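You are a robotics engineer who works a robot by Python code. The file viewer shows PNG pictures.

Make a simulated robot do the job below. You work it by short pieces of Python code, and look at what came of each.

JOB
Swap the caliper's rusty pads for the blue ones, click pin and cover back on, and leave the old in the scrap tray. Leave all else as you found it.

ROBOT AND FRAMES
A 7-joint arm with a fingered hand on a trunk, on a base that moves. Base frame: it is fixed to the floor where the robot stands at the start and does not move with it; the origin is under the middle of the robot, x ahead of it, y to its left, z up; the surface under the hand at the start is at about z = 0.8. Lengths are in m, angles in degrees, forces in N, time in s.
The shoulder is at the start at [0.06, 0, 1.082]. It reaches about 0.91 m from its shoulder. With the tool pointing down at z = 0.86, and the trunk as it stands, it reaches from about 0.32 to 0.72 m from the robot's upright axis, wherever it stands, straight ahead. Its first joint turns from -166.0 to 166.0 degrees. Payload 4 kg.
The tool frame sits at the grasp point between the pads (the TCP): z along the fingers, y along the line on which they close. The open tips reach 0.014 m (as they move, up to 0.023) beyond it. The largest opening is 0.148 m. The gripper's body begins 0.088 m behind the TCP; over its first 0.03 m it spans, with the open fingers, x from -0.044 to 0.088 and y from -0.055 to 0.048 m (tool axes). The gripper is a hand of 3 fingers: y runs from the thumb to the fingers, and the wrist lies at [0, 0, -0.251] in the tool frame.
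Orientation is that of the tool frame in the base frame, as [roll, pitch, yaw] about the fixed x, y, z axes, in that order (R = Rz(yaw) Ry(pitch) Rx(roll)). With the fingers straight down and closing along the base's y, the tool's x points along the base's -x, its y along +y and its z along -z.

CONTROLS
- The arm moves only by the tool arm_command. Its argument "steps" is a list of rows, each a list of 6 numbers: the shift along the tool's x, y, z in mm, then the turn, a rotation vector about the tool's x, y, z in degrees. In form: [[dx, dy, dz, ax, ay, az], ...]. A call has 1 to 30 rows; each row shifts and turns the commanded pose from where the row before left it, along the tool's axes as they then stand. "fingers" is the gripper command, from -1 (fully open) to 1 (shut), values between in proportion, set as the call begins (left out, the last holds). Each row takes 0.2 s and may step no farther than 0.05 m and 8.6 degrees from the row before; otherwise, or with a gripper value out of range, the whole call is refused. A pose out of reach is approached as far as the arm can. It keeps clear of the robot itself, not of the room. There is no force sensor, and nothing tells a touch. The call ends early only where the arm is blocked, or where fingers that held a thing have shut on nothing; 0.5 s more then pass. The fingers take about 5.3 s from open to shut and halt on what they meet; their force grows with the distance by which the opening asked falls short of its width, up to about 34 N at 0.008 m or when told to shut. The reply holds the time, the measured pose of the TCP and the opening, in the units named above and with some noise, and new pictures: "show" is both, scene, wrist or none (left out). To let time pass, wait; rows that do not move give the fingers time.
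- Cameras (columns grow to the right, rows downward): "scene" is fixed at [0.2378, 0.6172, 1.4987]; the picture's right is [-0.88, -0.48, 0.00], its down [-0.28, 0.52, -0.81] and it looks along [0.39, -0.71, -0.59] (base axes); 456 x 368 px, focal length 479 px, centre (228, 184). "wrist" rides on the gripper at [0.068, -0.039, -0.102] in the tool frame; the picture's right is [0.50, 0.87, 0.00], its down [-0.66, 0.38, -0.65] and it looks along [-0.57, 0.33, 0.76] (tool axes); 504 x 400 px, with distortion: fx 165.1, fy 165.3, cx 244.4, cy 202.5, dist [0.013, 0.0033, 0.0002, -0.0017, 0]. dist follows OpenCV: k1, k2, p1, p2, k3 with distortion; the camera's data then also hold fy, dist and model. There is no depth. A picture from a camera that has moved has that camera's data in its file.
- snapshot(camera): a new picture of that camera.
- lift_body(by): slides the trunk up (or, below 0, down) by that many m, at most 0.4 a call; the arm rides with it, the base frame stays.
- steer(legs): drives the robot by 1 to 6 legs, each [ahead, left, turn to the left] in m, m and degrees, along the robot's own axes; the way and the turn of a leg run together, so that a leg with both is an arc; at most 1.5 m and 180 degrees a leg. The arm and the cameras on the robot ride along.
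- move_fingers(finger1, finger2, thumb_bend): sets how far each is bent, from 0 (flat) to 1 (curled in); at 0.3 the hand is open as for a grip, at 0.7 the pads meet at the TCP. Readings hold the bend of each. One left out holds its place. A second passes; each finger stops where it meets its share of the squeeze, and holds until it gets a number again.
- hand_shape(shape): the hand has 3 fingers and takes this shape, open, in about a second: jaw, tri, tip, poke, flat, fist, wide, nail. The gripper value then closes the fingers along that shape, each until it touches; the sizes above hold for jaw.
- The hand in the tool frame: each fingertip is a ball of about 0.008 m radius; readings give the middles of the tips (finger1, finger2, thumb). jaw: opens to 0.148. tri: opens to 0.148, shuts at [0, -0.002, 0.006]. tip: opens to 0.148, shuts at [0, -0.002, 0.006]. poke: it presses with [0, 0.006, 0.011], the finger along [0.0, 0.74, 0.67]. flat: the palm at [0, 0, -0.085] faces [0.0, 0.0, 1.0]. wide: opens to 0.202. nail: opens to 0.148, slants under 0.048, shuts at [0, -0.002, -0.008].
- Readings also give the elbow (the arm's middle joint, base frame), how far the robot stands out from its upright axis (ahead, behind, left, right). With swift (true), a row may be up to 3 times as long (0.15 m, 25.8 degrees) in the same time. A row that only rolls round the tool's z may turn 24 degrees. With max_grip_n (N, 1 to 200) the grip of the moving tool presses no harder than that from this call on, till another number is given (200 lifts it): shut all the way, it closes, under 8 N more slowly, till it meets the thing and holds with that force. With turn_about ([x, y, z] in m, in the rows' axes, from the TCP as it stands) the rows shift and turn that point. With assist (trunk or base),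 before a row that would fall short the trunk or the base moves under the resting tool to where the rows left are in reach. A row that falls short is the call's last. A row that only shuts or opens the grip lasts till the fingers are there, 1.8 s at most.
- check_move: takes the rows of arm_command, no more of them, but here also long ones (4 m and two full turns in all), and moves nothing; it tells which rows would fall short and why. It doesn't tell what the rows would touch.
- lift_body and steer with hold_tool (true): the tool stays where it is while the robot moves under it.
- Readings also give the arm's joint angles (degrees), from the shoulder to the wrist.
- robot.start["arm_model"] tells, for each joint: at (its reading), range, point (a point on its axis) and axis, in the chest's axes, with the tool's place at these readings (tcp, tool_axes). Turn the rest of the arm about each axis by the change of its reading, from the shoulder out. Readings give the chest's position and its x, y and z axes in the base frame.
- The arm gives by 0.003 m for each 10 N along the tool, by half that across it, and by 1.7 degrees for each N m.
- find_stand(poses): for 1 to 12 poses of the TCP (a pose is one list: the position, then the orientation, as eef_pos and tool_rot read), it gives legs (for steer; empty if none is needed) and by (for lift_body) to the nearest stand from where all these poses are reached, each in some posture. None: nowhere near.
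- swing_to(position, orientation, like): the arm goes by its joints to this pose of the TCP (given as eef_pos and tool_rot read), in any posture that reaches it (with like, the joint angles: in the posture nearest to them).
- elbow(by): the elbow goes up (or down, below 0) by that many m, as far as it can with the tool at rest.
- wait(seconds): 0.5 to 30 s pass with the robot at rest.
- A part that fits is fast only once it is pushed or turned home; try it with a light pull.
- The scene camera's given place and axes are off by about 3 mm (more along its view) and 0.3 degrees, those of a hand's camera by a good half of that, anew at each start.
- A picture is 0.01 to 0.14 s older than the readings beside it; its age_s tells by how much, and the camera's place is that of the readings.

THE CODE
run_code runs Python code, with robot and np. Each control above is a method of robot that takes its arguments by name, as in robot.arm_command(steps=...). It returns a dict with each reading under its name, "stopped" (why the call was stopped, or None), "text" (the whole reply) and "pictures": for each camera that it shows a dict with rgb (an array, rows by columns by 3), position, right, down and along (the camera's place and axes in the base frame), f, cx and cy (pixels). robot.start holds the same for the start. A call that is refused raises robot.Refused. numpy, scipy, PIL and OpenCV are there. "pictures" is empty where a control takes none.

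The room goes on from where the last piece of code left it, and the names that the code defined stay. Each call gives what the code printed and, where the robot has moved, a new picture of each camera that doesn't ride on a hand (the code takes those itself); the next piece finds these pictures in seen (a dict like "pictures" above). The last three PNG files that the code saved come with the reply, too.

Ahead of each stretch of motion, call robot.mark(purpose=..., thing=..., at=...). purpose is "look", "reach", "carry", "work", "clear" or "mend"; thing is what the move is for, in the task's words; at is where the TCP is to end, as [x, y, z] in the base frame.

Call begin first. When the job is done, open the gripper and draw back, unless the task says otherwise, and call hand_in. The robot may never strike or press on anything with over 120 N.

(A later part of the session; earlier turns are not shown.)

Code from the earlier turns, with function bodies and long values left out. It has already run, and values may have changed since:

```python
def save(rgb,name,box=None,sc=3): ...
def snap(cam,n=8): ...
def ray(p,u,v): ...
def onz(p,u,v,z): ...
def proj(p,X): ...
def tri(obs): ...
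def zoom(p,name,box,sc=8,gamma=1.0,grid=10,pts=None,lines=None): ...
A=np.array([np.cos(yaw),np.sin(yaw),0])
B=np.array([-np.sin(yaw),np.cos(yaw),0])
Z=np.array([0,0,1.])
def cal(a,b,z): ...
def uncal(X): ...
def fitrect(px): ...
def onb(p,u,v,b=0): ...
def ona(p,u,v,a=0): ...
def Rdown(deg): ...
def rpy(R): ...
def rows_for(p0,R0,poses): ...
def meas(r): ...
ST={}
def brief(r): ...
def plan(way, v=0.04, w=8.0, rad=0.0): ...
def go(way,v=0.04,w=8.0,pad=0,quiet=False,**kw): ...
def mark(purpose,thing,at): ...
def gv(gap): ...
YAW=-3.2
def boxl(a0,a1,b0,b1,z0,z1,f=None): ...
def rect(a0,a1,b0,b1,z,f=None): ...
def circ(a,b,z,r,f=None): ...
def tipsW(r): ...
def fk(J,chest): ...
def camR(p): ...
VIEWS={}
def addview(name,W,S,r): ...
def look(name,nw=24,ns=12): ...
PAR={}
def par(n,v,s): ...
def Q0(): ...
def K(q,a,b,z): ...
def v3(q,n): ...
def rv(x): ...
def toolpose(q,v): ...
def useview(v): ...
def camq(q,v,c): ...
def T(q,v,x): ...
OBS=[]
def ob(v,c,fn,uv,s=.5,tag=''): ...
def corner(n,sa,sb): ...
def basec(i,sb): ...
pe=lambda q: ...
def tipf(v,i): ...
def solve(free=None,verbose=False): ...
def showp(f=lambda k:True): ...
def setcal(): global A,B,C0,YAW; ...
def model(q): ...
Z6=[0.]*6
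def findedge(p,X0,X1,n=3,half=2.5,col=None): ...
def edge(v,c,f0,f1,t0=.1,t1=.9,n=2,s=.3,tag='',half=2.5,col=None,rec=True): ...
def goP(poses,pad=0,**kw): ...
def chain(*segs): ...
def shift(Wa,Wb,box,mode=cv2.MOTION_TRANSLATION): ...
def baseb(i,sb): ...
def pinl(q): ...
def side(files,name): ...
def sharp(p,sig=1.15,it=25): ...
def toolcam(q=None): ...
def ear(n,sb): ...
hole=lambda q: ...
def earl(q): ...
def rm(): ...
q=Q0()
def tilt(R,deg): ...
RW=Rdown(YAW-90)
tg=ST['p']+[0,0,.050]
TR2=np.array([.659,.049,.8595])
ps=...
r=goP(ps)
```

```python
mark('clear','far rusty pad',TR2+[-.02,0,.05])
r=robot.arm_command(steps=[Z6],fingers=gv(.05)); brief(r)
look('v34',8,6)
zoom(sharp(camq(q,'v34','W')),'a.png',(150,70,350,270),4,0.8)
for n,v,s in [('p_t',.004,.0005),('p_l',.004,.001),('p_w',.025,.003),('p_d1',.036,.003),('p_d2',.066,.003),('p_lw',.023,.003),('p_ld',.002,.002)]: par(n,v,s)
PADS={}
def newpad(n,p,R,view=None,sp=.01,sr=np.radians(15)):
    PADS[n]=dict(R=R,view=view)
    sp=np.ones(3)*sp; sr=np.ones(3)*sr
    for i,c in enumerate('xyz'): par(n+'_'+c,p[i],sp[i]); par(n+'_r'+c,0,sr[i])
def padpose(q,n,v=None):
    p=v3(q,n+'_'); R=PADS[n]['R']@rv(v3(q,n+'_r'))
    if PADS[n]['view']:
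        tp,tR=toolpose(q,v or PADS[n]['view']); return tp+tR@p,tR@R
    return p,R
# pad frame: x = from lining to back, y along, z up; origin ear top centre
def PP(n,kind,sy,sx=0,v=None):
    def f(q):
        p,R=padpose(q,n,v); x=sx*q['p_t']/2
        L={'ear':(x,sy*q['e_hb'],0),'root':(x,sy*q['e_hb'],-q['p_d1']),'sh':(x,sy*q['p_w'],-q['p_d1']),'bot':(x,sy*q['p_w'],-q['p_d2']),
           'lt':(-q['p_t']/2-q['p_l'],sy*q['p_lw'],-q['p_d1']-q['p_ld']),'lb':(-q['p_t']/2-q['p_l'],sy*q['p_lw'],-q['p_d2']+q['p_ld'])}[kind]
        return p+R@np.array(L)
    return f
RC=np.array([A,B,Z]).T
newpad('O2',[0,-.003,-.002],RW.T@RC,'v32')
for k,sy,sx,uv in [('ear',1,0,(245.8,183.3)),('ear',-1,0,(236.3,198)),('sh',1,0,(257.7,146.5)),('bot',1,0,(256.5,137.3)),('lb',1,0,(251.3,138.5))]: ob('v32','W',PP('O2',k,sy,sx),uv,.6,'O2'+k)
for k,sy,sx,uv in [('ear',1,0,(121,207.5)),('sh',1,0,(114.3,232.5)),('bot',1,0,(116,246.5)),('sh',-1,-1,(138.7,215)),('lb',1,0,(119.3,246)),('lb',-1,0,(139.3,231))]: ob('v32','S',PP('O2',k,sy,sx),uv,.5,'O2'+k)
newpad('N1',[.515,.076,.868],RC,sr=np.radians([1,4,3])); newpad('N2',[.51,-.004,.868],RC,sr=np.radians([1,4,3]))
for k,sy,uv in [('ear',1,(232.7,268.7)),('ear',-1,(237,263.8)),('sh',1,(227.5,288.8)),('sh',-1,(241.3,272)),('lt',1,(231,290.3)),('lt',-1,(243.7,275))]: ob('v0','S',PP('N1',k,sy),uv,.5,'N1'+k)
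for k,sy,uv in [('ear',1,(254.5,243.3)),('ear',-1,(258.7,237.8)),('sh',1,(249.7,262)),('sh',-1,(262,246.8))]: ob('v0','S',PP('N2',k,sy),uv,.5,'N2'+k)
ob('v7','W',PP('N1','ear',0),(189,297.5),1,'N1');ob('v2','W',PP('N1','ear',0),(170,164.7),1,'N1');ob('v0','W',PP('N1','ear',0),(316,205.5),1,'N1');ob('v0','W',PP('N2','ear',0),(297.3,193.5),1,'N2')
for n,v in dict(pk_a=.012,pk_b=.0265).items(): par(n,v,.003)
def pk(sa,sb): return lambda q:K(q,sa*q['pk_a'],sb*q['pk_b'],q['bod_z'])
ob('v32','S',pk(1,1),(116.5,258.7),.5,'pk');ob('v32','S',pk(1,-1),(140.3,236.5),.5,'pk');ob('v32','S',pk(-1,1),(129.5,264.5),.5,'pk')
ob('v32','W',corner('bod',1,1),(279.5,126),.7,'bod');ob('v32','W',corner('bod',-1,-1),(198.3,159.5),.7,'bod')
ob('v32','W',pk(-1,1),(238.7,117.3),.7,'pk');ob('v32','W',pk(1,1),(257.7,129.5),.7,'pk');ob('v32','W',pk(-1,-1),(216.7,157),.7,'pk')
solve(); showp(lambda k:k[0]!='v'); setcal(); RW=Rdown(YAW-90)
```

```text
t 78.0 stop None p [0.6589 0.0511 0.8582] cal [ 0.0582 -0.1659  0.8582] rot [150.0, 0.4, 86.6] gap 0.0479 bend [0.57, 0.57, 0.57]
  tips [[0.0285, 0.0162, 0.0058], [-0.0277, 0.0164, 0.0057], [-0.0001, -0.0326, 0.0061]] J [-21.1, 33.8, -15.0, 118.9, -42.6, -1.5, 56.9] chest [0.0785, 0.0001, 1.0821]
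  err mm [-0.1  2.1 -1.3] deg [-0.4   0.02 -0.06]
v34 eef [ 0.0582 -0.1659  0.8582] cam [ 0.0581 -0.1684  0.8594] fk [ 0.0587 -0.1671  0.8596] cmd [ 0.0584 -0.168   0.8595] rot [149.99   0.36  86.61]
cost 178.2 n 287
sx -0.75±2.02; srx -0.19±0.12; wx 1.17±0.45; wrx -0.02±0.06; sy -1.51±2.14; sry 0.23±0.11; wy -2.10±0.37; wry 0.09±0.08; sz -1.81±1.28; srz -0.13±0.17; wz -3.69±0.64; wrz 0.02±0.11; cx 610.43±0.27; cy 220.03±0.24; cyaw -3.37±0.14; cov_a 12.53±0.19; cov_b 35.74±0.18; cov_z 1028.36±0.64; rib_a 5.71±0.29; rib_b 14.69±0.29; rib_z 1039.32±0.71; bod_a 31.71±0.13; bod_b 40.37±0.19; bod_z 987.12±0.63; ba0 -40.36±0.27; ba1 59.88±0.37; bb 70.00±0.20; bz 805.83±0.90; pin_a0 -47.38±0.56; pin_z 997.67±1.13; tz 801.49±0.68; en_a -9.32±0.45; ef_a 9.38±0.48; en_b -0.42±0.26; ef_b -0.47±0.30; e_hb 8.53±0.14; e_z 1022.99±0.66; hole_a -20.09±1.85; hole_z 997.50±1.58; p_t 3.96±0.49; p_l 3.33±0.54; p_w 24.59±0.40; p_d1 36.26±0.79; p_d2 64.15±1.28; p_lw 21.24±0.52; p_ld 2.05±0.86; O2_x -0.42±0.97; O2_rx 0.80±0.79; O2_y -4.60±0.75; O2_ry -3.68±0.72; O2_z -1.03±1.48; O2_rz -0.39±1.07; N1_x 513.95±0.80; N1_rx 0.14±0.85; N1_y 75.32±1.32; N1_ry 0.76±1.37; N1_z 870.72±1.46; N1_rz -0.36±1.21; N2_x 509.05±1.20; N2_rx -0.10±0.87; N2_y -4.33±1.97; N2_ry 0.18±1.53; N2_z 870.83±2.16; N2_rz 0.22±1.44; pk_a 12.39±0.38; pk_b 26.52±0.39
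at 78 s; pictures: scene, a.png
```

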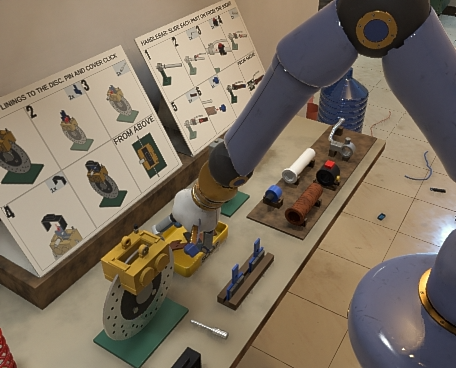

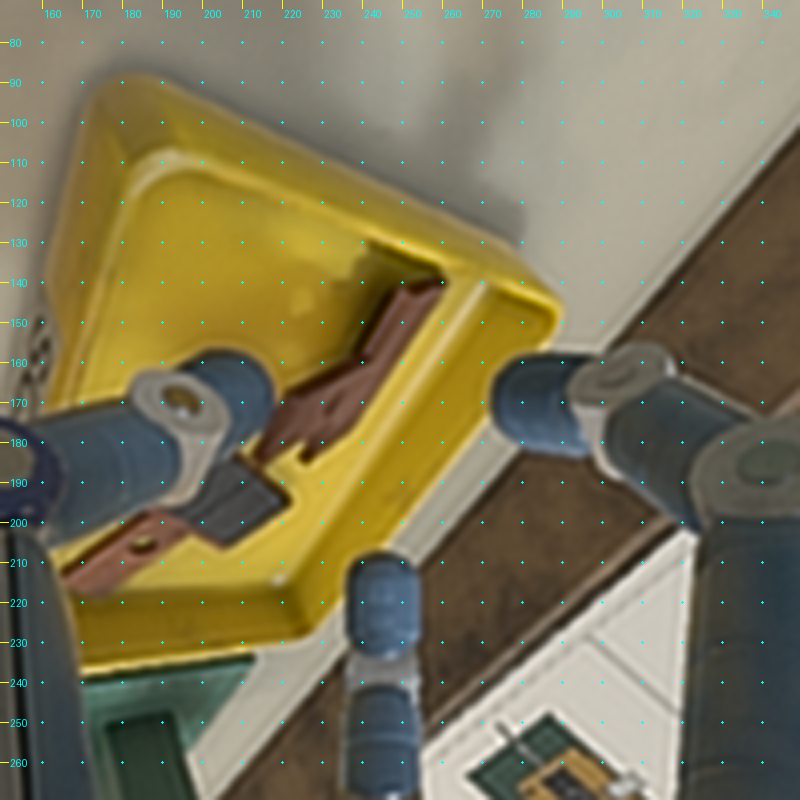

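```python
q=Q0()
tg=v3(q,'N2_')+.0035*A+[0,0,-.002]
ps=chain(([(TR2+[-.008,0,.002],None)],.005))
r=goP(ps)
mark('reach','first blue pad',tg)
ps=chain(([(TR2+[-.02,-.003,.04],tilt(RW,25)),(np.array([.58,.02,.935]),tilt(RW,10)),(tg+[.012,.003,.05],RW),(tg+[0,0,.024],RW)],.025,6))
print(robot.check_move(steps=rows_for(ST['p'],ST['R'],ps))['text'])
r=goP(ps,fingers=gv(.030))
look('v35')
def padl(q,n,v=None):
    L=[]
    for sx in (-1,1):
        L.append([PP(n,k,sy,sx,v)(q) for k,sy in [('ear',1),('root',1),('sh',1),('bot',1),('bot',-1),('sh',-1),('root',-1),('ear',-1),('ear',1)]])
    L.append([PP(n,k,sy,0,v)(q) for k,sy in [('lt',1),('lb',1),('lb',-1),('lt',-1),('lt',1)]])
    return L
zoom(sharp(camq(q,'v35','W')),'a.png',(195,80,305,205),9,0.7,lines=padl(q,'N2')+padl(q,'N1'))
zoom(sharp(camq(q,'v35','W')),'b.png',(205,20,335,190),7,0.7)
zoom(camq(q,'v35','S'),'c.png',(150,170,300,320),7,0.8,pts=tipsW(r))
```

```text
t 79.1 stop None p [0.652  0.0478 0.8601] cal [ 0.0516 -0.1695  0.8601] rot [150.0, 0.3, 86.6] gap 0.0481 bend [0.57, 0.57, 0.57]
  tips [[0.0285, 0.0162, 0.0058], [-0.0288, 0.0159, 0.0056], [-0.0001, -0.0326, 0.0061]] J [-22.4, 33.0, -16.4, 120.5, -42.3, -2.2, 56.8] chest [0.0785, 0.0001, 1.0821]
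  err mm [ 1.  -1.2 -1.4] deg [-0.3   0.02 -0.06]
every row is in reach
fingertips at the last pose, as now bent (base frame): [[0.53, 0.023, 0.886], [0.526, -0.034, 0.886], [0.479, -0.002, 0.886]]
t 81.5 stop None p [ 0.5113 -0.003   0.8896] cal [-0.0858 -0.2285  0.8896] rot [179.7, 0.2, 86.3] gap 0.03 bend [0.62, 0.62, 0.62]
  tips [[0.0197, 0.0125, 0.0057], [-0.0204, 0.0115, 0.0057], [-0.0001, -0.023, 0.0063]] J [26.9, 23.6, 30.6, 123.7, -20.2, 37.1, 21.5] chest [0.0785, 0.0, 1.0825]
  err mm [-1.2  1.5 -3.2] deg [-0.22 -0.29 -0.33]
v35 eef [-0.0858 -0.2285  0.8896] cam [-0.0848 -0.2296  0.8903] fk [-0.0847 -0.2289  0.8902] cmd [-0.0845 -0.2299  0.8928] rot [179.76   0.18  86.37]
at 82 s; pictures: scene, a.png, b.png, c.png
```

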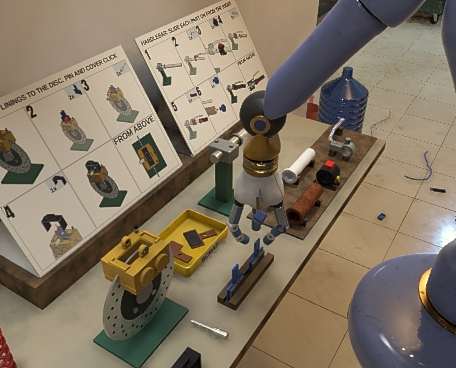

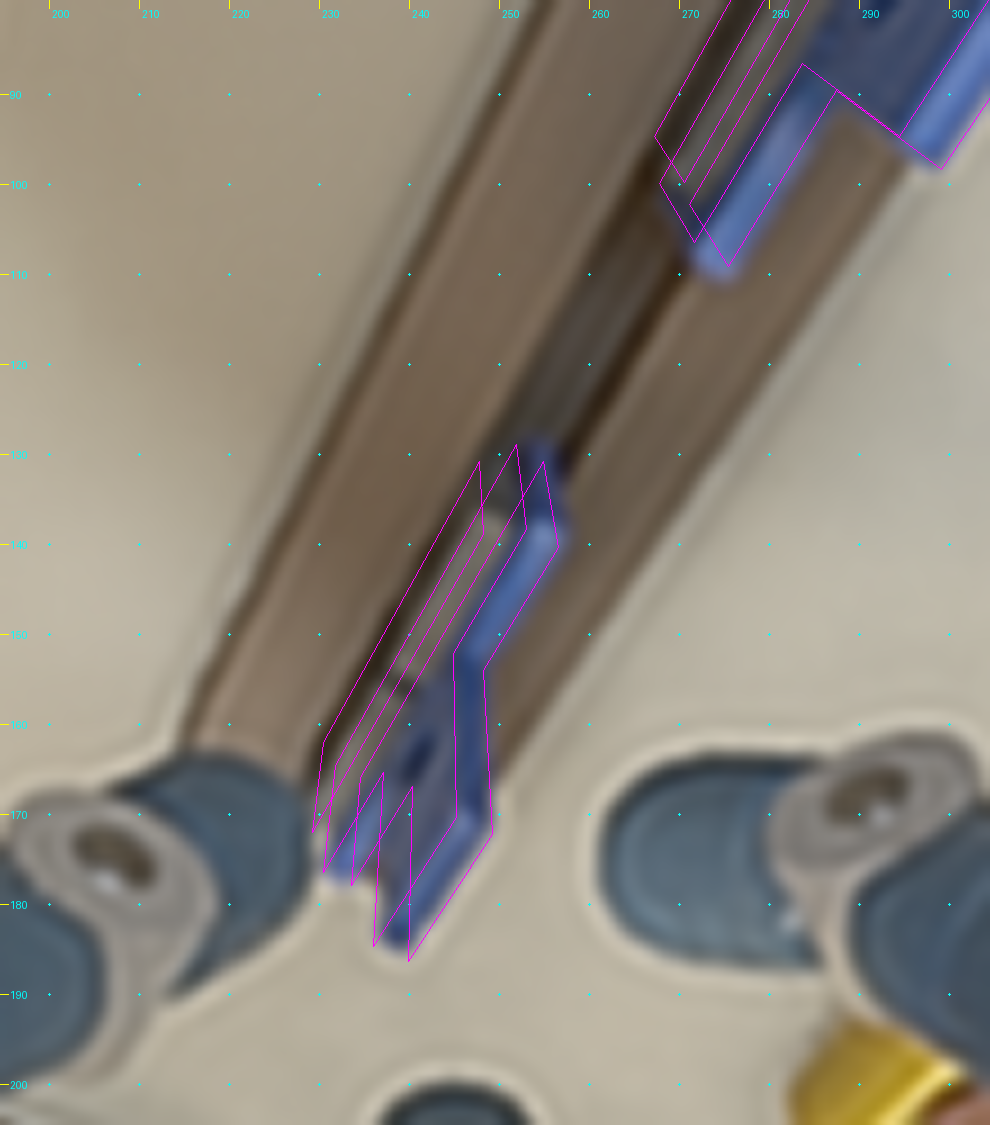

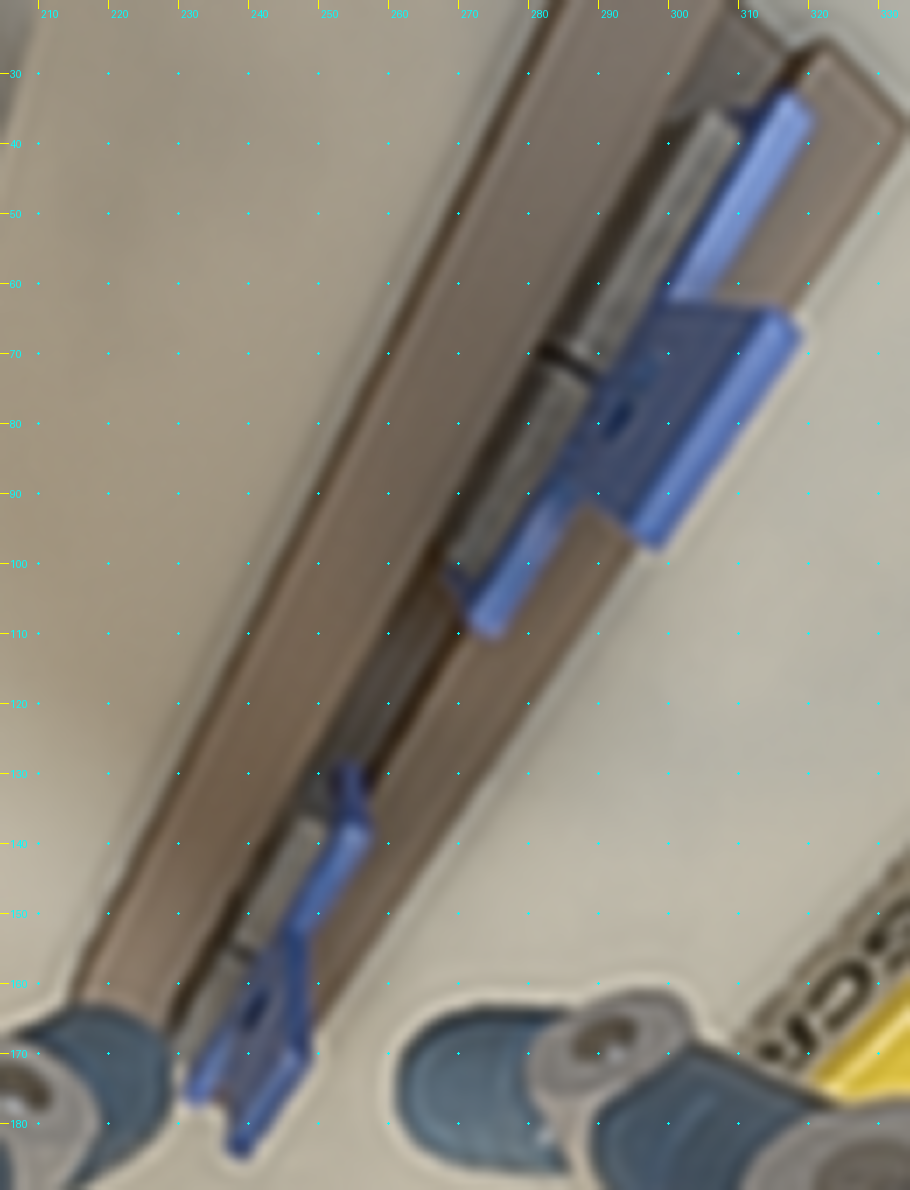

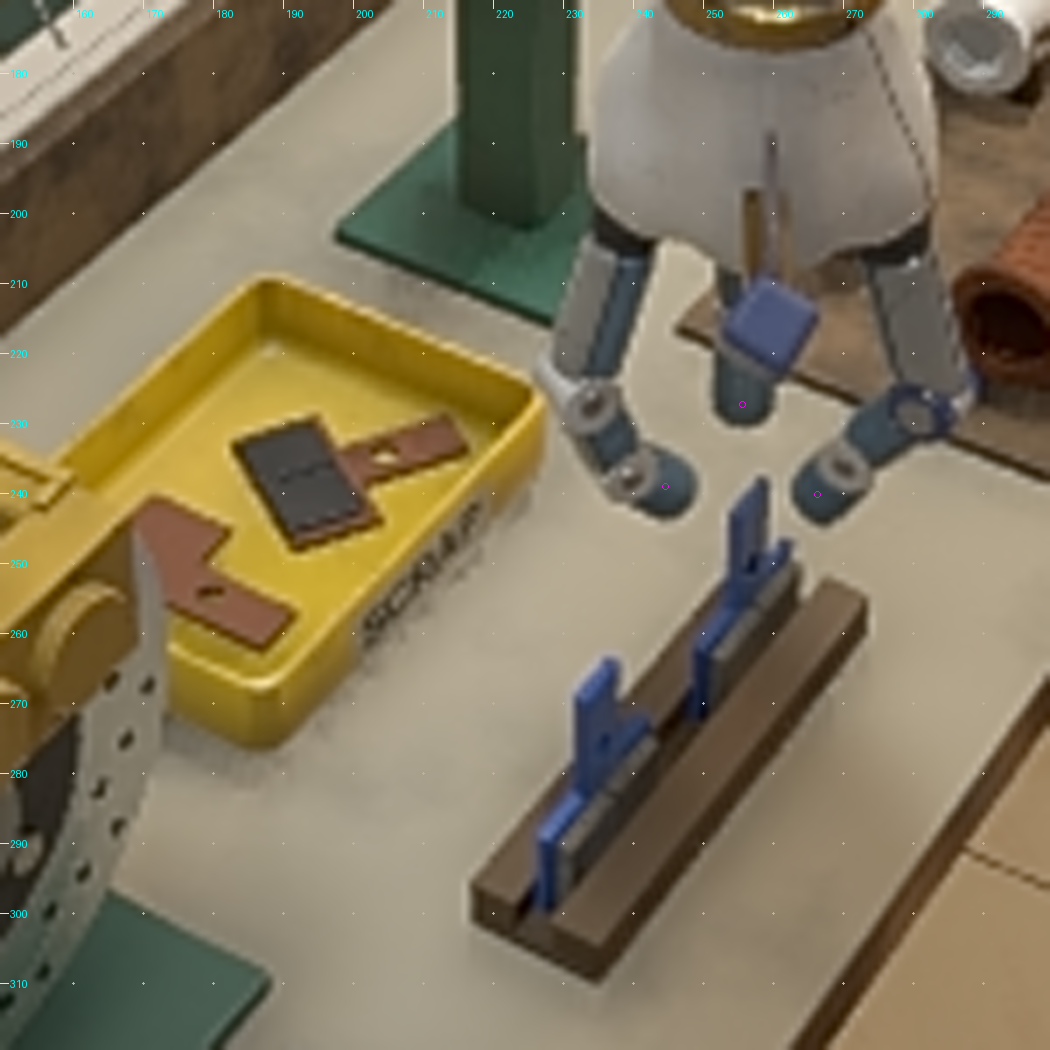

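```python
OBS[:]=[o for o in OBS if o[5]!='O2lb']
for k,sy,sx,uv in [('ear',1,-1,(315,63.2)),('ear',1,1,(319.5,67.7)),('ear',-1,1,(298.8,98.7)),('ear',-1,-1,(294.3,95.3)),('sh',1,-1,(316.5,31.5)),('sh',1,1,(321.3,36.3)),('sh',-1,1,(275.5,111.5)),('sh',-1,-1,(271,108.7)),('lt',1,0,(305.3,34.5)),('lt',-1,0,(268.3,99.5))]: ob('v35','W',PP('N1',k,sy,sx),uv,.6,'N1'+k)
for k,sy,sx,uv in [('ear',1,0,(247,169.7)),('ear',-1,0,(238,185)),('sh',1,0,(255.7,137.7)),('sh',-1,0,(232,177.3)),('lt',1,0,(247.7,135.7)),('bot',1,0,(254.3,128.7))]: ob('v35','W',PP('N2',k,sy,sx),uv,.6,'N2'+k)
for i,uv in enumerate([(244.7,239),(255.7,226.3),(267,240)]): ob('v35','S',tipf('v35',i),uv,.7,'tip')
solve(); showp(lambda k:k[0] in 'Npc' or k[:3] in('v35','e_h','e_z','tz')); setcal(); RW=Rdown(YAW-90)
q=Q0(); print(toolpose(q,'v35')[0])
zoom(sharp(camq(q,'v35','W')),'b.png',(205,20,335,190),7,0.7,lines=padl(q,'N2')+padl(q,'N1'))
```

```text
cost 185.3 n 319
cx 610.48±0.27; cy 220.06±0.24; cyaw -3.38±0.13; cov_a 12.54±0.19; cov_b 35.78±0.17; cov_z 1028.33±0.61; pin_a0 -47.41±0.55; pin_z 997.65±1.11; tz 801.52±0.65; e_hb 8.66±0.10; e_z 1022.98±0.63; p_t 4.09±0.26; p_l 4.79±0.39; p_w 25.62±0.20; p_d1 35.46±0.69; p_d2 61.56±1.29; p_lw 21.94±0.25; p_ld 3.77±0.94; N1_x 513.91±0.47; N1_rx 0.14±0.30; N1_y 75.36±0.47; N1_ry 0.19±0.55; N1_z 871.25±0.93; N1_rz 0.12±0.43; N2_x 508.54±0.62; N2_rx 0.21±0.62; N2_y -3.16±0.92; N2_ry -0.26±0.68; N2_z 871.40±1.36; N2_rz 0.57±0.75; pk_a 12.39±0.38; pk_b 26.52±0.39; v35_x 0.04±0.34; v35_rx -0.00±0.05; v35_y -0.01±0.37; v35_ry -0.00±0.05; v35_z -0.04±0.38; v35_rz -0.00±0.05
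[ 0.5119 -0.0036  0.8899]
at 82 s; pictures: b.png
```

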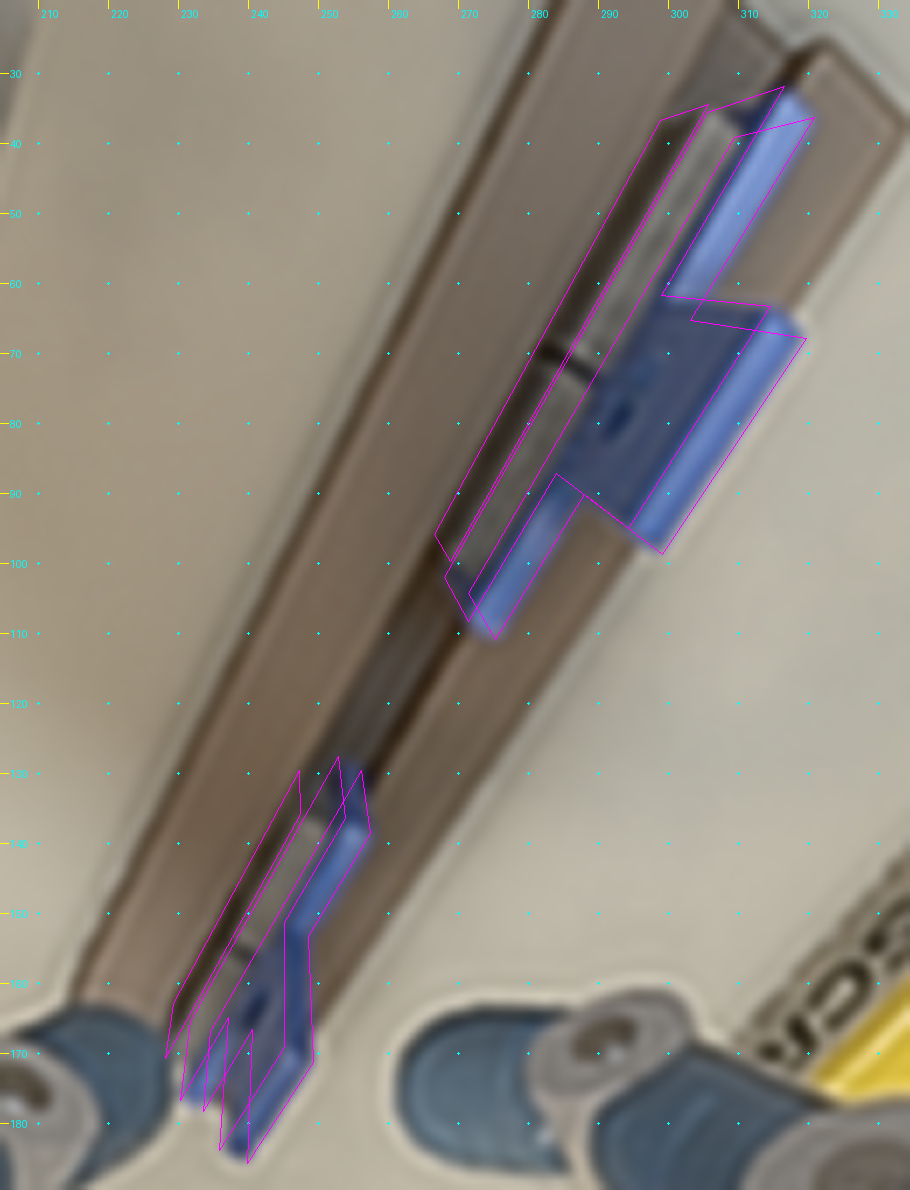

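```python
def sync(v,rot=True):
    p,R=toolpose(Q0(),v); ST['p']=p.copy()
    if rot: ST['R']=R.copy()
sync('v35',False); ST['R']=rv(np.radians([-.2,-.2,-.15]))@ST['R']
tg=np.array([.5088,-.0039,.8690])+.004*A+.0004*B
r=go([(tg,RW)],v=.007,fingers=gv(.026),max_grip_n=15)
look('v36')
zoom(sharp(camq(q,'v36','W')),'a.png',(205,100,295,210),10,0.7,lines=padl(q,'N2')+padl(q,'N1'))
tp,tR=toolpose(q,'v36'); print(tR.T@(v3(q,'N2_')-tp))
```

```text
t 82.7 stop None p [ 0.5135 -0.0041  0.8703] cal [-0.0836 -0.2295  0.8703] rot [-180.0, -0.1, 86.3] gap 0.0258 bend [0.63, 0.63, 0.63]
  tips [[0.018, 0.0094, 0.0064], [-0.0182, 0.01, 0.0064], [0.0003, -0.0207, 0.006]] J [25.5, 26.8, 28.7, 123.7, -22.1, 34.5, 22.7] chest [0.0784, 0.0001, 1.0825]
  err mm [ 0.7 -0.4  1.3] deg [ 0.1  -0.01 -0.32]
v36 eef [-0.0836 -0.2295  0.8703] cam [-0.0835 -0.2299  0.8696] fk [-0.0837 -0.2296  0.8692] cmd [-0.0843 -0.2292  0.869 ] rot [-179.92   -0.24   86.31]
[ 0.0008 -0.0051 -0.0015]
at 83 s; pictures: scene, a.png
```

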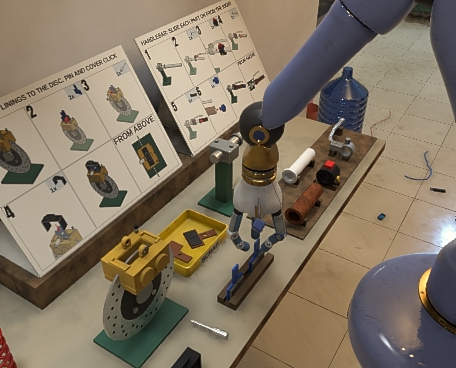

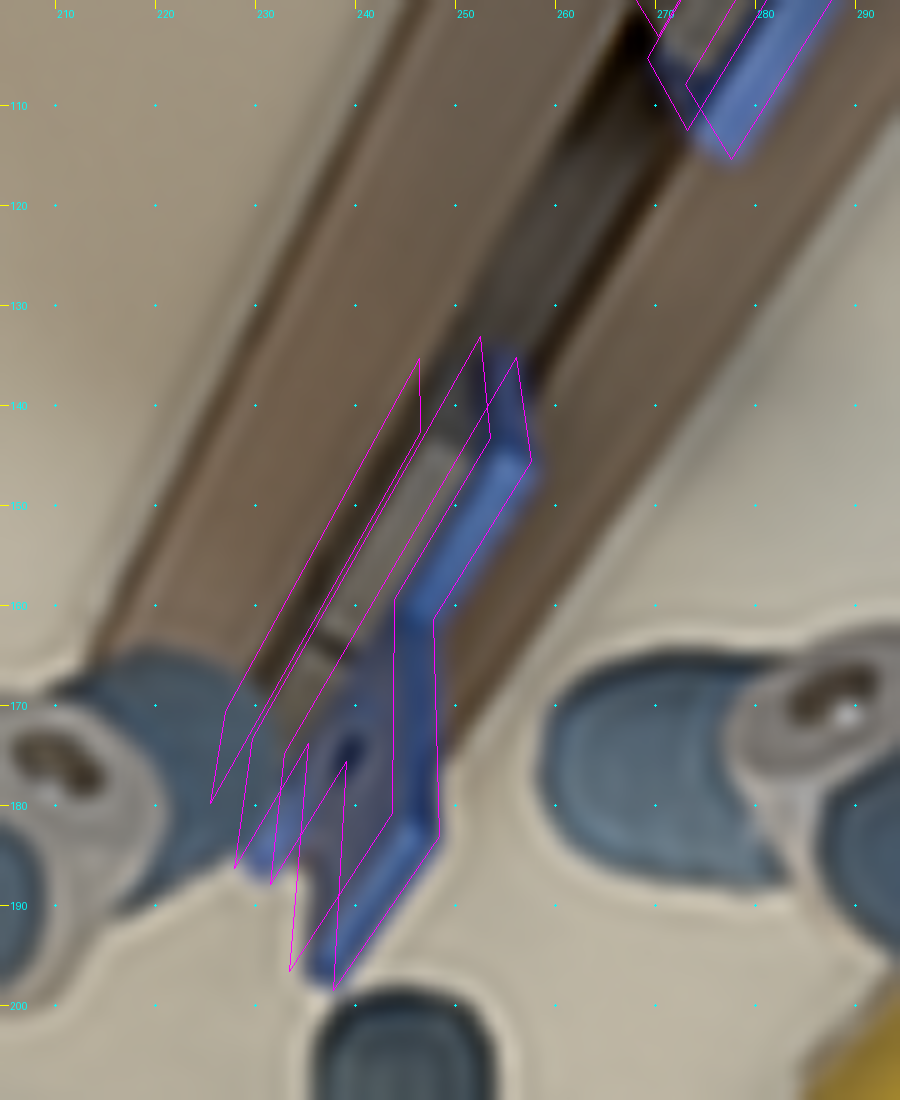

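```python
r=robot.move_fingers(finger1=.712,finger2=.712,thumb_bend=.665); brief(r)
r=robot.move_fingers(thumb_bend=.707); brief(r)
look('v37',16,4)
zoom(sharp(camq(q,'v37','W')),'a.png',(205,100,295,210),9,0.7,lines=padl(q,'N2'))
```

```text
t 83.6 stop None p [ 0.5137 -0.0043  0.8705] cal [-0.0834 -0.2297  0.8705] rot [-180.0, -0.1, 86.3] gap 0.0059 bend [0.7, 0.7, 0.66]
  tips [[0.0067, 0.0036, 0.0061], [-0.0071, 0.0034, 0.006], [0.0002, -0.0164, 0.006]] J [25.6, 26.7, 28.7, 123.7, -22.1, 34.4, 22.7] chest [0.0785, 0.0001, 1.0825]
  err mm [ 0.9 -0.6  1.5] deg [ 0.1  -0.01 -0.32]
t 84.9 stop None p [ 0.5133 -0.0042  0.8703] cal [-0.0838 -0.2296  0.8703] rot [-179.9, -0.1, 86.3] gap 0.0015 bend [0.7, 0.7, 0.7]
  tips [[0.0067, 0.0041, 0.0046], [-0.0061, 0.004, 0.0056], [-0.0001, -0.0117, 0.0062]] J [25.5, 26.7, 28.7, 123.8, -22.1, 34.5, 22.7] chest [0.0785, 0.0001, 1.0825]
  err mm [ 0.5 -0.5  1.3] deg [ 0.11  0.09 -0.32]
v37 eef [-0.0838 -0.2296  0.8703] cam [-0.0837 -0.2299  0.8696] fk [-0.0842 -0.2297  0.8694] cmd [-0.0843 -0.2292  0.869 ] rot [-179.88   -0.23   86.31]
at 85 s; pictures: scene, a.png
```

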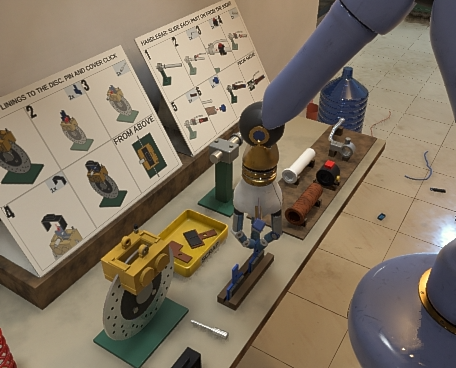

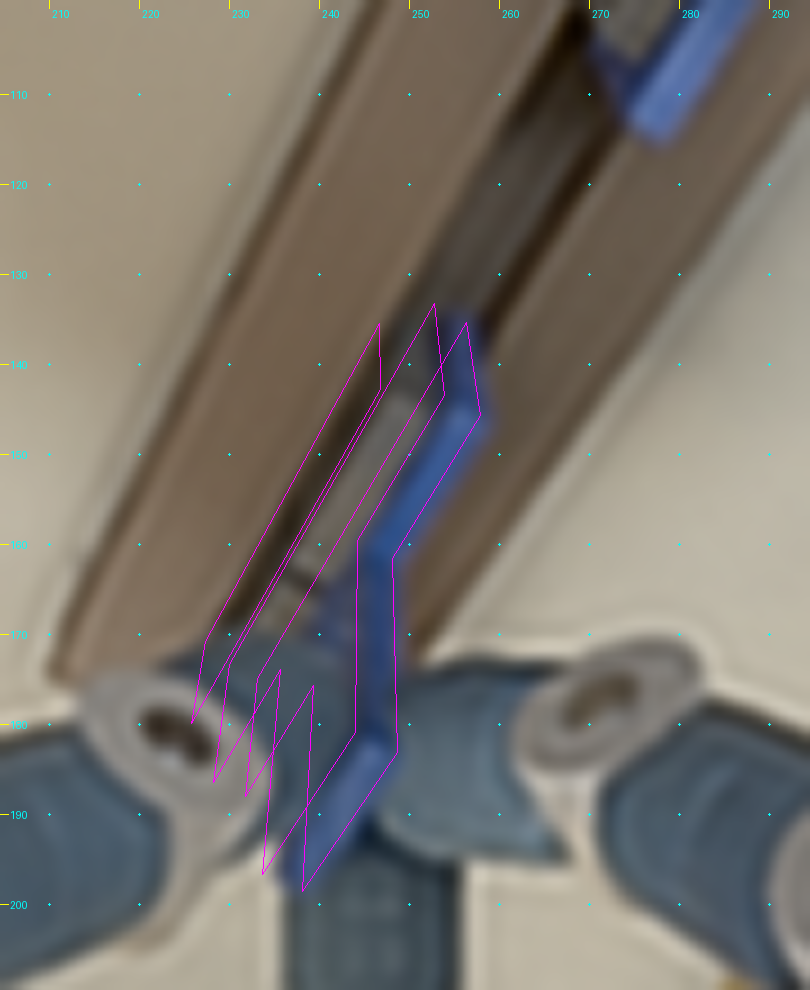

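```python
tg=cal(.0125,0,1.076)
mark('carry','first blue pad',cal(.0135,0,1.022))
p=ST['p']
ps=chain(([(p+[0,0,.016],None)],.007),([(p+[.002,.004,.08],None),(np.array([.535,.04,1.03]),None),(np.array([.585,.125,1.085]),None),(cal(.008,-.025,1.09),None),(tg,None)],.03))
r=goP(ps)
look('v38')
zoom(sharp(camq(q,'v38','W')),'a.png',(195,105,295,210),10,0.7)
zoom(camq(q,'v38','S'),'b.png',(95,190,175,280),12,0.7)
```

```text
t 88.9 stop None p [0.626  0.2205 1.0796] cal [0.0155 0.0014 1.0796] rot [-179.8, 0.0, 86.8] gap 0.0015 bend [0.71, 0.71, 0.7]
  tips [[0.0061, 0.0032, 0.0053], [-0.0061, 0.004, 0.0056], [-0.0001, -0.0117, 0.0062]] J [-2.6, 36.1, 37.8, 67.7, -21.3, 83.0, 40.8] chest [0.0785, 0.0, 1.0823]
  err mm [3.  1.2 3.6] deg [0.01 0.2  0.18]
v38 eef [0.0155 0.0014 1.0796] cam [0.0152 0.0003 1.0787] fk [0.0154 0.0001 1.0792] cmd [ 0.0125 -0.      1.076 ] rot [-179.85   -0.04   86.8 ]
at 89 s; pictures: scene, a.png, b.png
```

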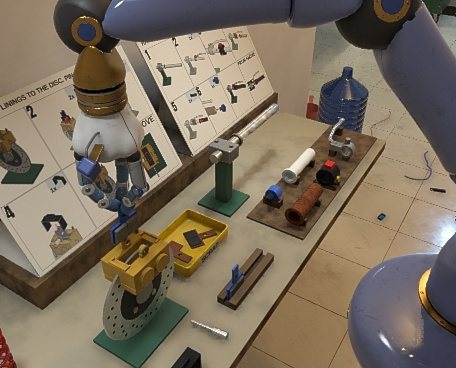

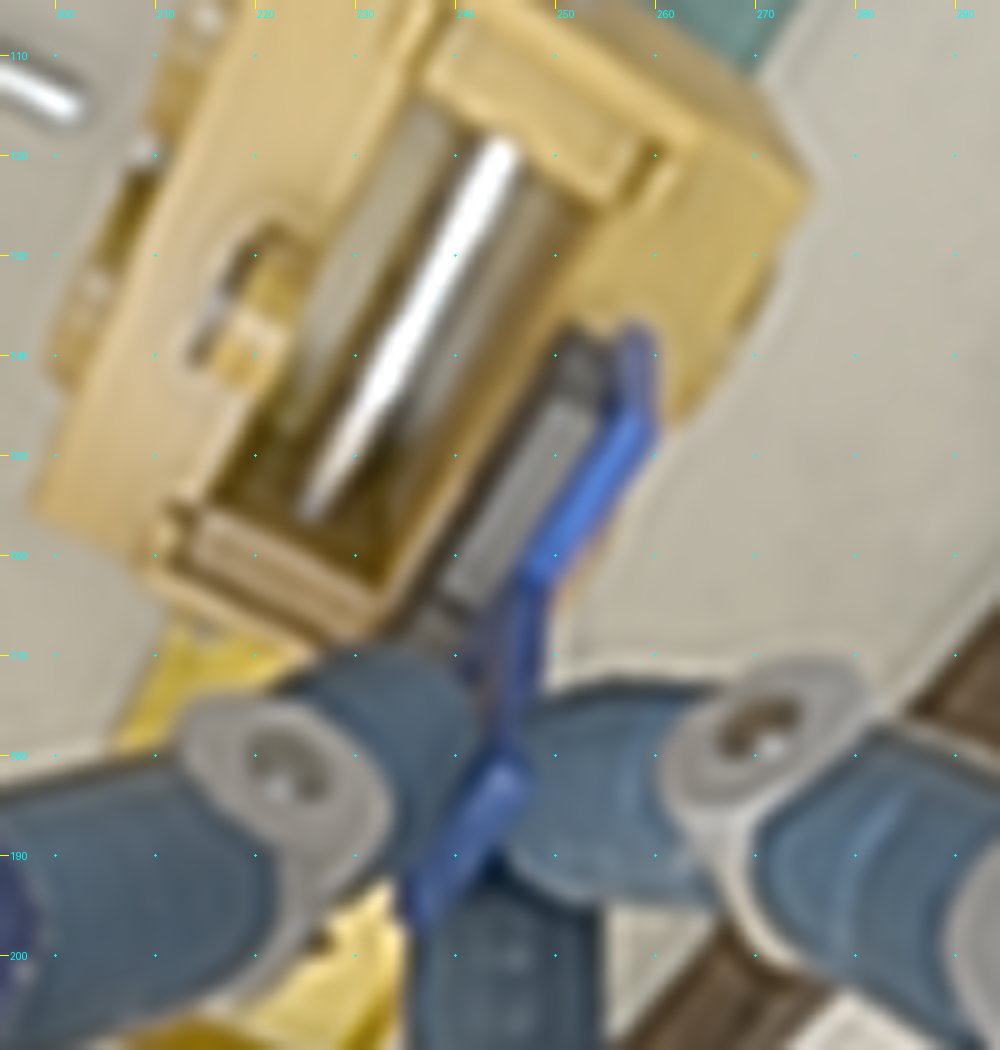

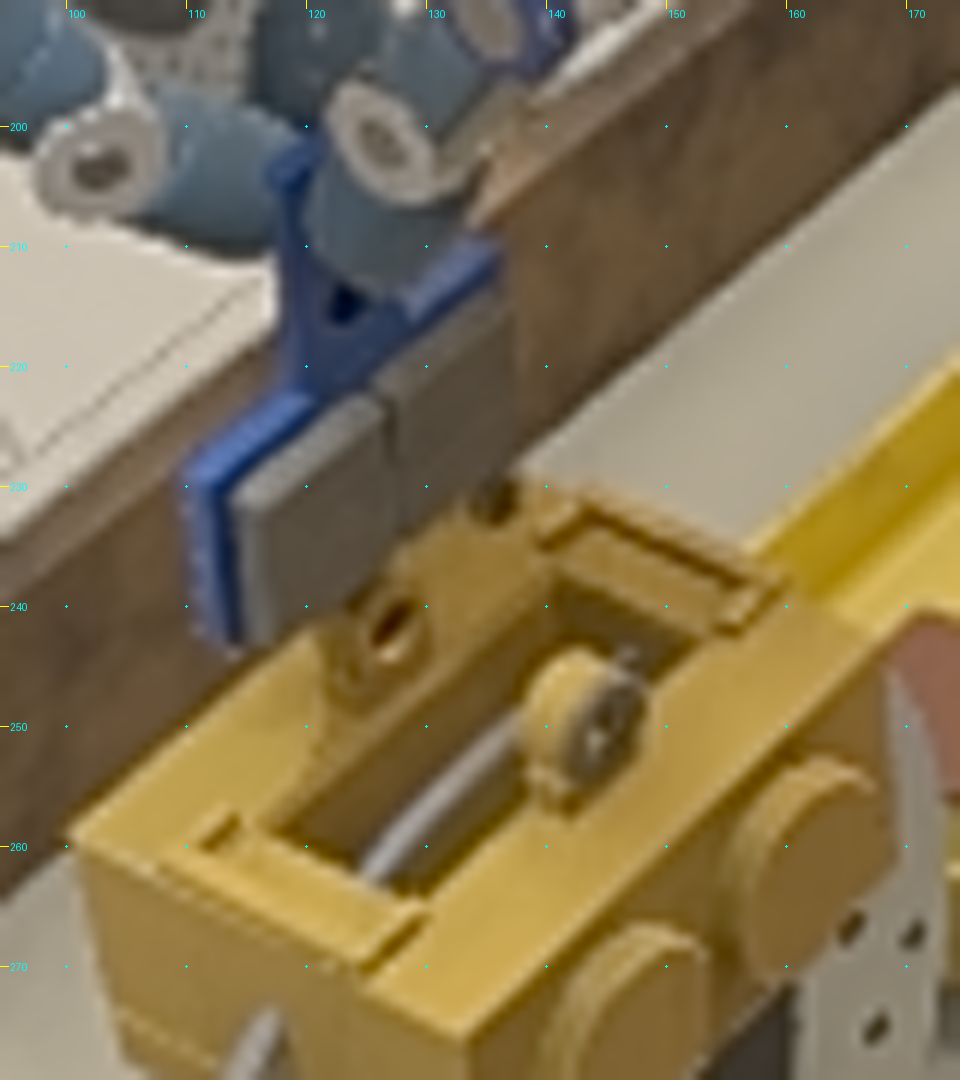

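```python
OBS[:]=[o for o in OBS if not o[5].startswith('O2')]
for k in [k for k in PAR if k.startswith('O2')]: del PAR[k]
par('p_ld2',.001,.002)
def PP(n,kind,sy,sx=0,v=None):
    def f(q):
        p,R=padpose(q,n,v); x=sx*q['p_t']/2
        L={'ear':(x,sy*q['e_hb'],0),'root':(x,sy*q['e_hb'],-q['p_d1']),'sh':(x,sy*q['p_w'],-q['p_d1']),'bot':(x,sy*q['p_w'],-q['p_d2']),
           'lt':(-q['p_t']/2-q['p_l'],sy*q['p_lw'],-q['p_d1']-q['p_ld']),'lb':(-q['p_t']/2-q['p_l'],sy*q['p_lw'],-q['p_d2']+q['p_ld2'])}[kind]
        return p+R@np.array(L)
    return f
newpad('H1',[0.0003,-.0045,-.0016],RW.T@np.array([A,B,Z]).T,'v38',sp=[.002,.002,.001])
for k,sy,sx,uv in [('ear',1,0,(245.5,181.3)),('ear',-1,0,(235.7,197.3)),('sh',1,0,(258.6,145.7)),('bot',1,0,(258,136.7)),('lt',1,0,(250.5,144)),('lb',1,0,(250.7,136.5))]: ob('v38','W',PP('H1',k,sy,sx),uv,.6,'H1'+k)
for k,sy,sx,uv in [('ear',1,0,(117.7,204)),('sh',1,0,(110.7,229)),('sh',-1,0,(135,209.6)),('bot',1,0,(113,243.5)),('lt',1,0,(115.5,231)),('lb',1,0,(116.7,243.3)),('lt',-1,0,(137,214))]: ob('v38','S',PP('H1',k,sy,sx),uv,.5,'H1'+k)
ob('v38','W',corner('bod',1,1),(276,123.5),.7,'bod');ob('v38','W',corner('bod',-1,-1),(197,155.7),.7,'bod')
ob('v38','W',pk(-1,1),(236.3,114.3),.7,'pk');ob('v38','W',pk(1,1),(254.7,126),.7,'pk');ob('v38','W',pk(-1,-1),(215,153.5),.7,'pk');ob('v38','W',pk(1,-1),(232.7,163.7),.7,'pk')
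fr=lambda k:k[:2] in('H1','p_','pk','N1','N2') or k[:3] in('v38','v35')
solve(fr)
def bodedges(v):
    edge(v,'W',corner('bod',-1,1),corner('bod',1,1),.06,.9,n=3,tag='bod b1',s=.4)
    edge(v,'W',corner('bod',-1,1),corner('bod',-1,-1),.12,.38,tag='bod a0')
    edge(v,'W',corner('bod',1,1),corner('bod',1,-1),.03,.1,n=1,tag='bod a1',col=[1,0,-1])
bodedges('v38');bodedges('v32')
for v in ('v38','v32'): edge(v,'W',corner('bod',-1,-1),corner('bod',1,-1),.04,.2,n=1,tag='bod b0',col=[1,0,-1])
edge('v38','W',PP('H1','sh',1,1),PP('H1','root',1,1),.15,.85,n=2,tag='H1 back',col=[1,0,-1],half=2)
edge('v38','W',PP('H1','lb',1),PP('H1','lb',-1),.08,.85,n=3,tag='H1 lin',half=2)
edge('v38','W',PP('H1','sh',1,1),PP('H1','bot',1,1),.2,.8,n=1,tag='H1 side',col=[1,0,-1],half=2)
edge('v38','S',PP('H1','sh',1,1),PP('H1','bot',1,1),.15,.85,n=2,tag='H1 side',col=[1,0,-1],half=2)
edge('v38','S',PP('H1','sh',1,1),PP('H1','root',1,1),.15,.85,n=1,tag='H1 sh',col=[1,0,-1],half=2)
edge('v38','S',pk(1,1),pk(1,-1),.05,.3,n=1,tag='pk far',half=1.5);edge('v38','S',pk(1,1),pk(1,-1),.7,.95,n=1,tag='pk far',half=1.5)
edge('v38','S',pk(-1,1),pk(-1,-1),.05,.3,n=1,tag='pk near',half=1.5);edge('v38','S',pk(-1,1),pk(-1,-1),.85,.97,n=1,tag='pk near',half=1.5)
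edge('v38','S',pk(1,1),pk(-1,1),.1,.55,n=1,tag='pk b1',half=1.5);edge('v38','S',pk(1,-1),pk(-1,-1),.15,.85,n=1,tag='pk b0',half=1.5)
edge('v38','S',corner('bod',1,1),corner('bod',1,-1),.04,.25,n=1,tag='bod a1',half=1.5);edge('v38','S',corner('bod',-1,1),corner('bod',-1,-1),.05,.95,n=3,tag='bod a0',half=1.5);edge('v38','S',corner('bod',-1,1),corner('bod',1,1),.03,.25,n=1,tag='bod b1',half=1.5)
solve(); showp(lambda k:k[0] in 'Hpcbw' or k[:3] in('v38','e_h','e_z','tz')); setcal(); RW=Rdown(YAW-90)
q=Q0()
def report(n,v=None):
    q=Q0(); p,R=padpose(q,n,v)
    print('ear',uncal(p)*1000,'axes in cal',np.round(np.array([A,B,Z])@R,3).tolist())
    for k,sy,sx in [('bot',1,1),('bot',-1,1),('lb',1,0),('lb',-1,0)]: print(' ',k,sy,np.round(uncal(PP(n,k,sy,sx,v)(q))*1000,1))
report('H1')
Sc=camq(q,'v38','S');Wc=camq(q,'v38','W')
for uv in [(125.5,262),(131,255),(137,249.7)]: print('disc S',ona(Sc,*uv,0))
for uv in [(244.5,120),(235,138.5),(226,155)]: print('disc W',[uncal(onz(Wc,*uv,z)) for z in (.978,.982)])
def pkl(q): 
    f=lambda a,b,z:K(q,a,b,z)
    return rect(-q['pk_a'],q['pk_a'],-q['pk_b'],q['pk_b'],q['bod_z'],f)+rect(-q['bod_a'],q['bod_a'],-q['bod_b'],q['bod_b'],q['bod_z'],f)
zoom(sharp(Wc),'a.png',(195,105,295,210),10,0.7,lines=padl(q,'H1')+pkl(q))
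zoom(Sc,'b.png',(95,190,175,280),12,0.7,lines=padl(q,'H1')+pkl(q))
```

```text
cost 171.9 n 341
cost 226.0 n 375
wx 1.51±0.42; wrx -0.03±0.06; wy -2.06±0.34; wry 0.04±0.08; wz -3.79±0.57; wrz 0.05±0.10; cx 610.51±0.25; cy 220.04±0.23; cyaw -3.44±0.13; cov_a 12.56±0.19; cov_b 35.85±0.17; cov_z 1028.27±0.58; bod_a 31.75±0.10; bod_b 40.51±0.15; bod_z 986.81±0.54; ba0 -40.42±0.26; ba1 59.91±0.35; bb 70.06±0.20; bz 805.68±0.83; pin_a0 -47.45±0.54; pin_z 997.80±1.08; tz 801.56±0.63; e_hb 8.69±0.10; e_z 1022.95±0.60; p_t 4.16±0.23; p_l 4.57±0.31; p_w 25.72±0.18; p_d1 35.73±0.57; p_d2 64.58±1.12; p_lw 22.15±0.22; p_ld 3.53±0.64; pk_a 12.18±0.23; pk_b 26.98±0.27; p_ld2 1.26±1.13; H1_x 1.25±0.55; H1_rx -0.70±0.59; H1_y -5.48±0.47; H1_ry -5.21±0.46; H1_z -1.51±0.72; H1_rz -0.09±0.58; v38_x -0.18±0.23; v38_rx -0.00±0.05; v38_y -0.20±0.25; v38_ry 0.01±0.05; v38_z 0.07±0.34; v38_rz 0.01±0.05
ear [   9.6379    1.8563 1080.7263] axes in cal [[0.996, -0.002, -0.088], [0.003, 1.0, 0.011], [0.088, -0.012, 0.996]]
  bot 1 [  17.4   26.8 1016.3]
  bot -1 [  17.5  -24.6 1016.9]
  lb 1 [   8.6   23.3 1016.8]
  lb -1 [   8.6  -21.  1017.3]
disc S [-0.      0.0219  0.9818]
disc S [-0.      0.009   0.9855]
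disc S [-0.     -0.0046  0.9853]
disc W [array([0.0003, 0.0243, 0.978 ]), array([-0.0002,  0.0252,  0.982 ])]
disc W [array([0.0007, 0.0001, 0.978 ]), array([0.0001, 0.0014, 0.982 ])]
disc W [array([ 0.0005, -0.025 ,  0.978 ]), array([-0.    , -0.0232,  0.982 ])]
at 89 s; pictures: a.png, b.png
```

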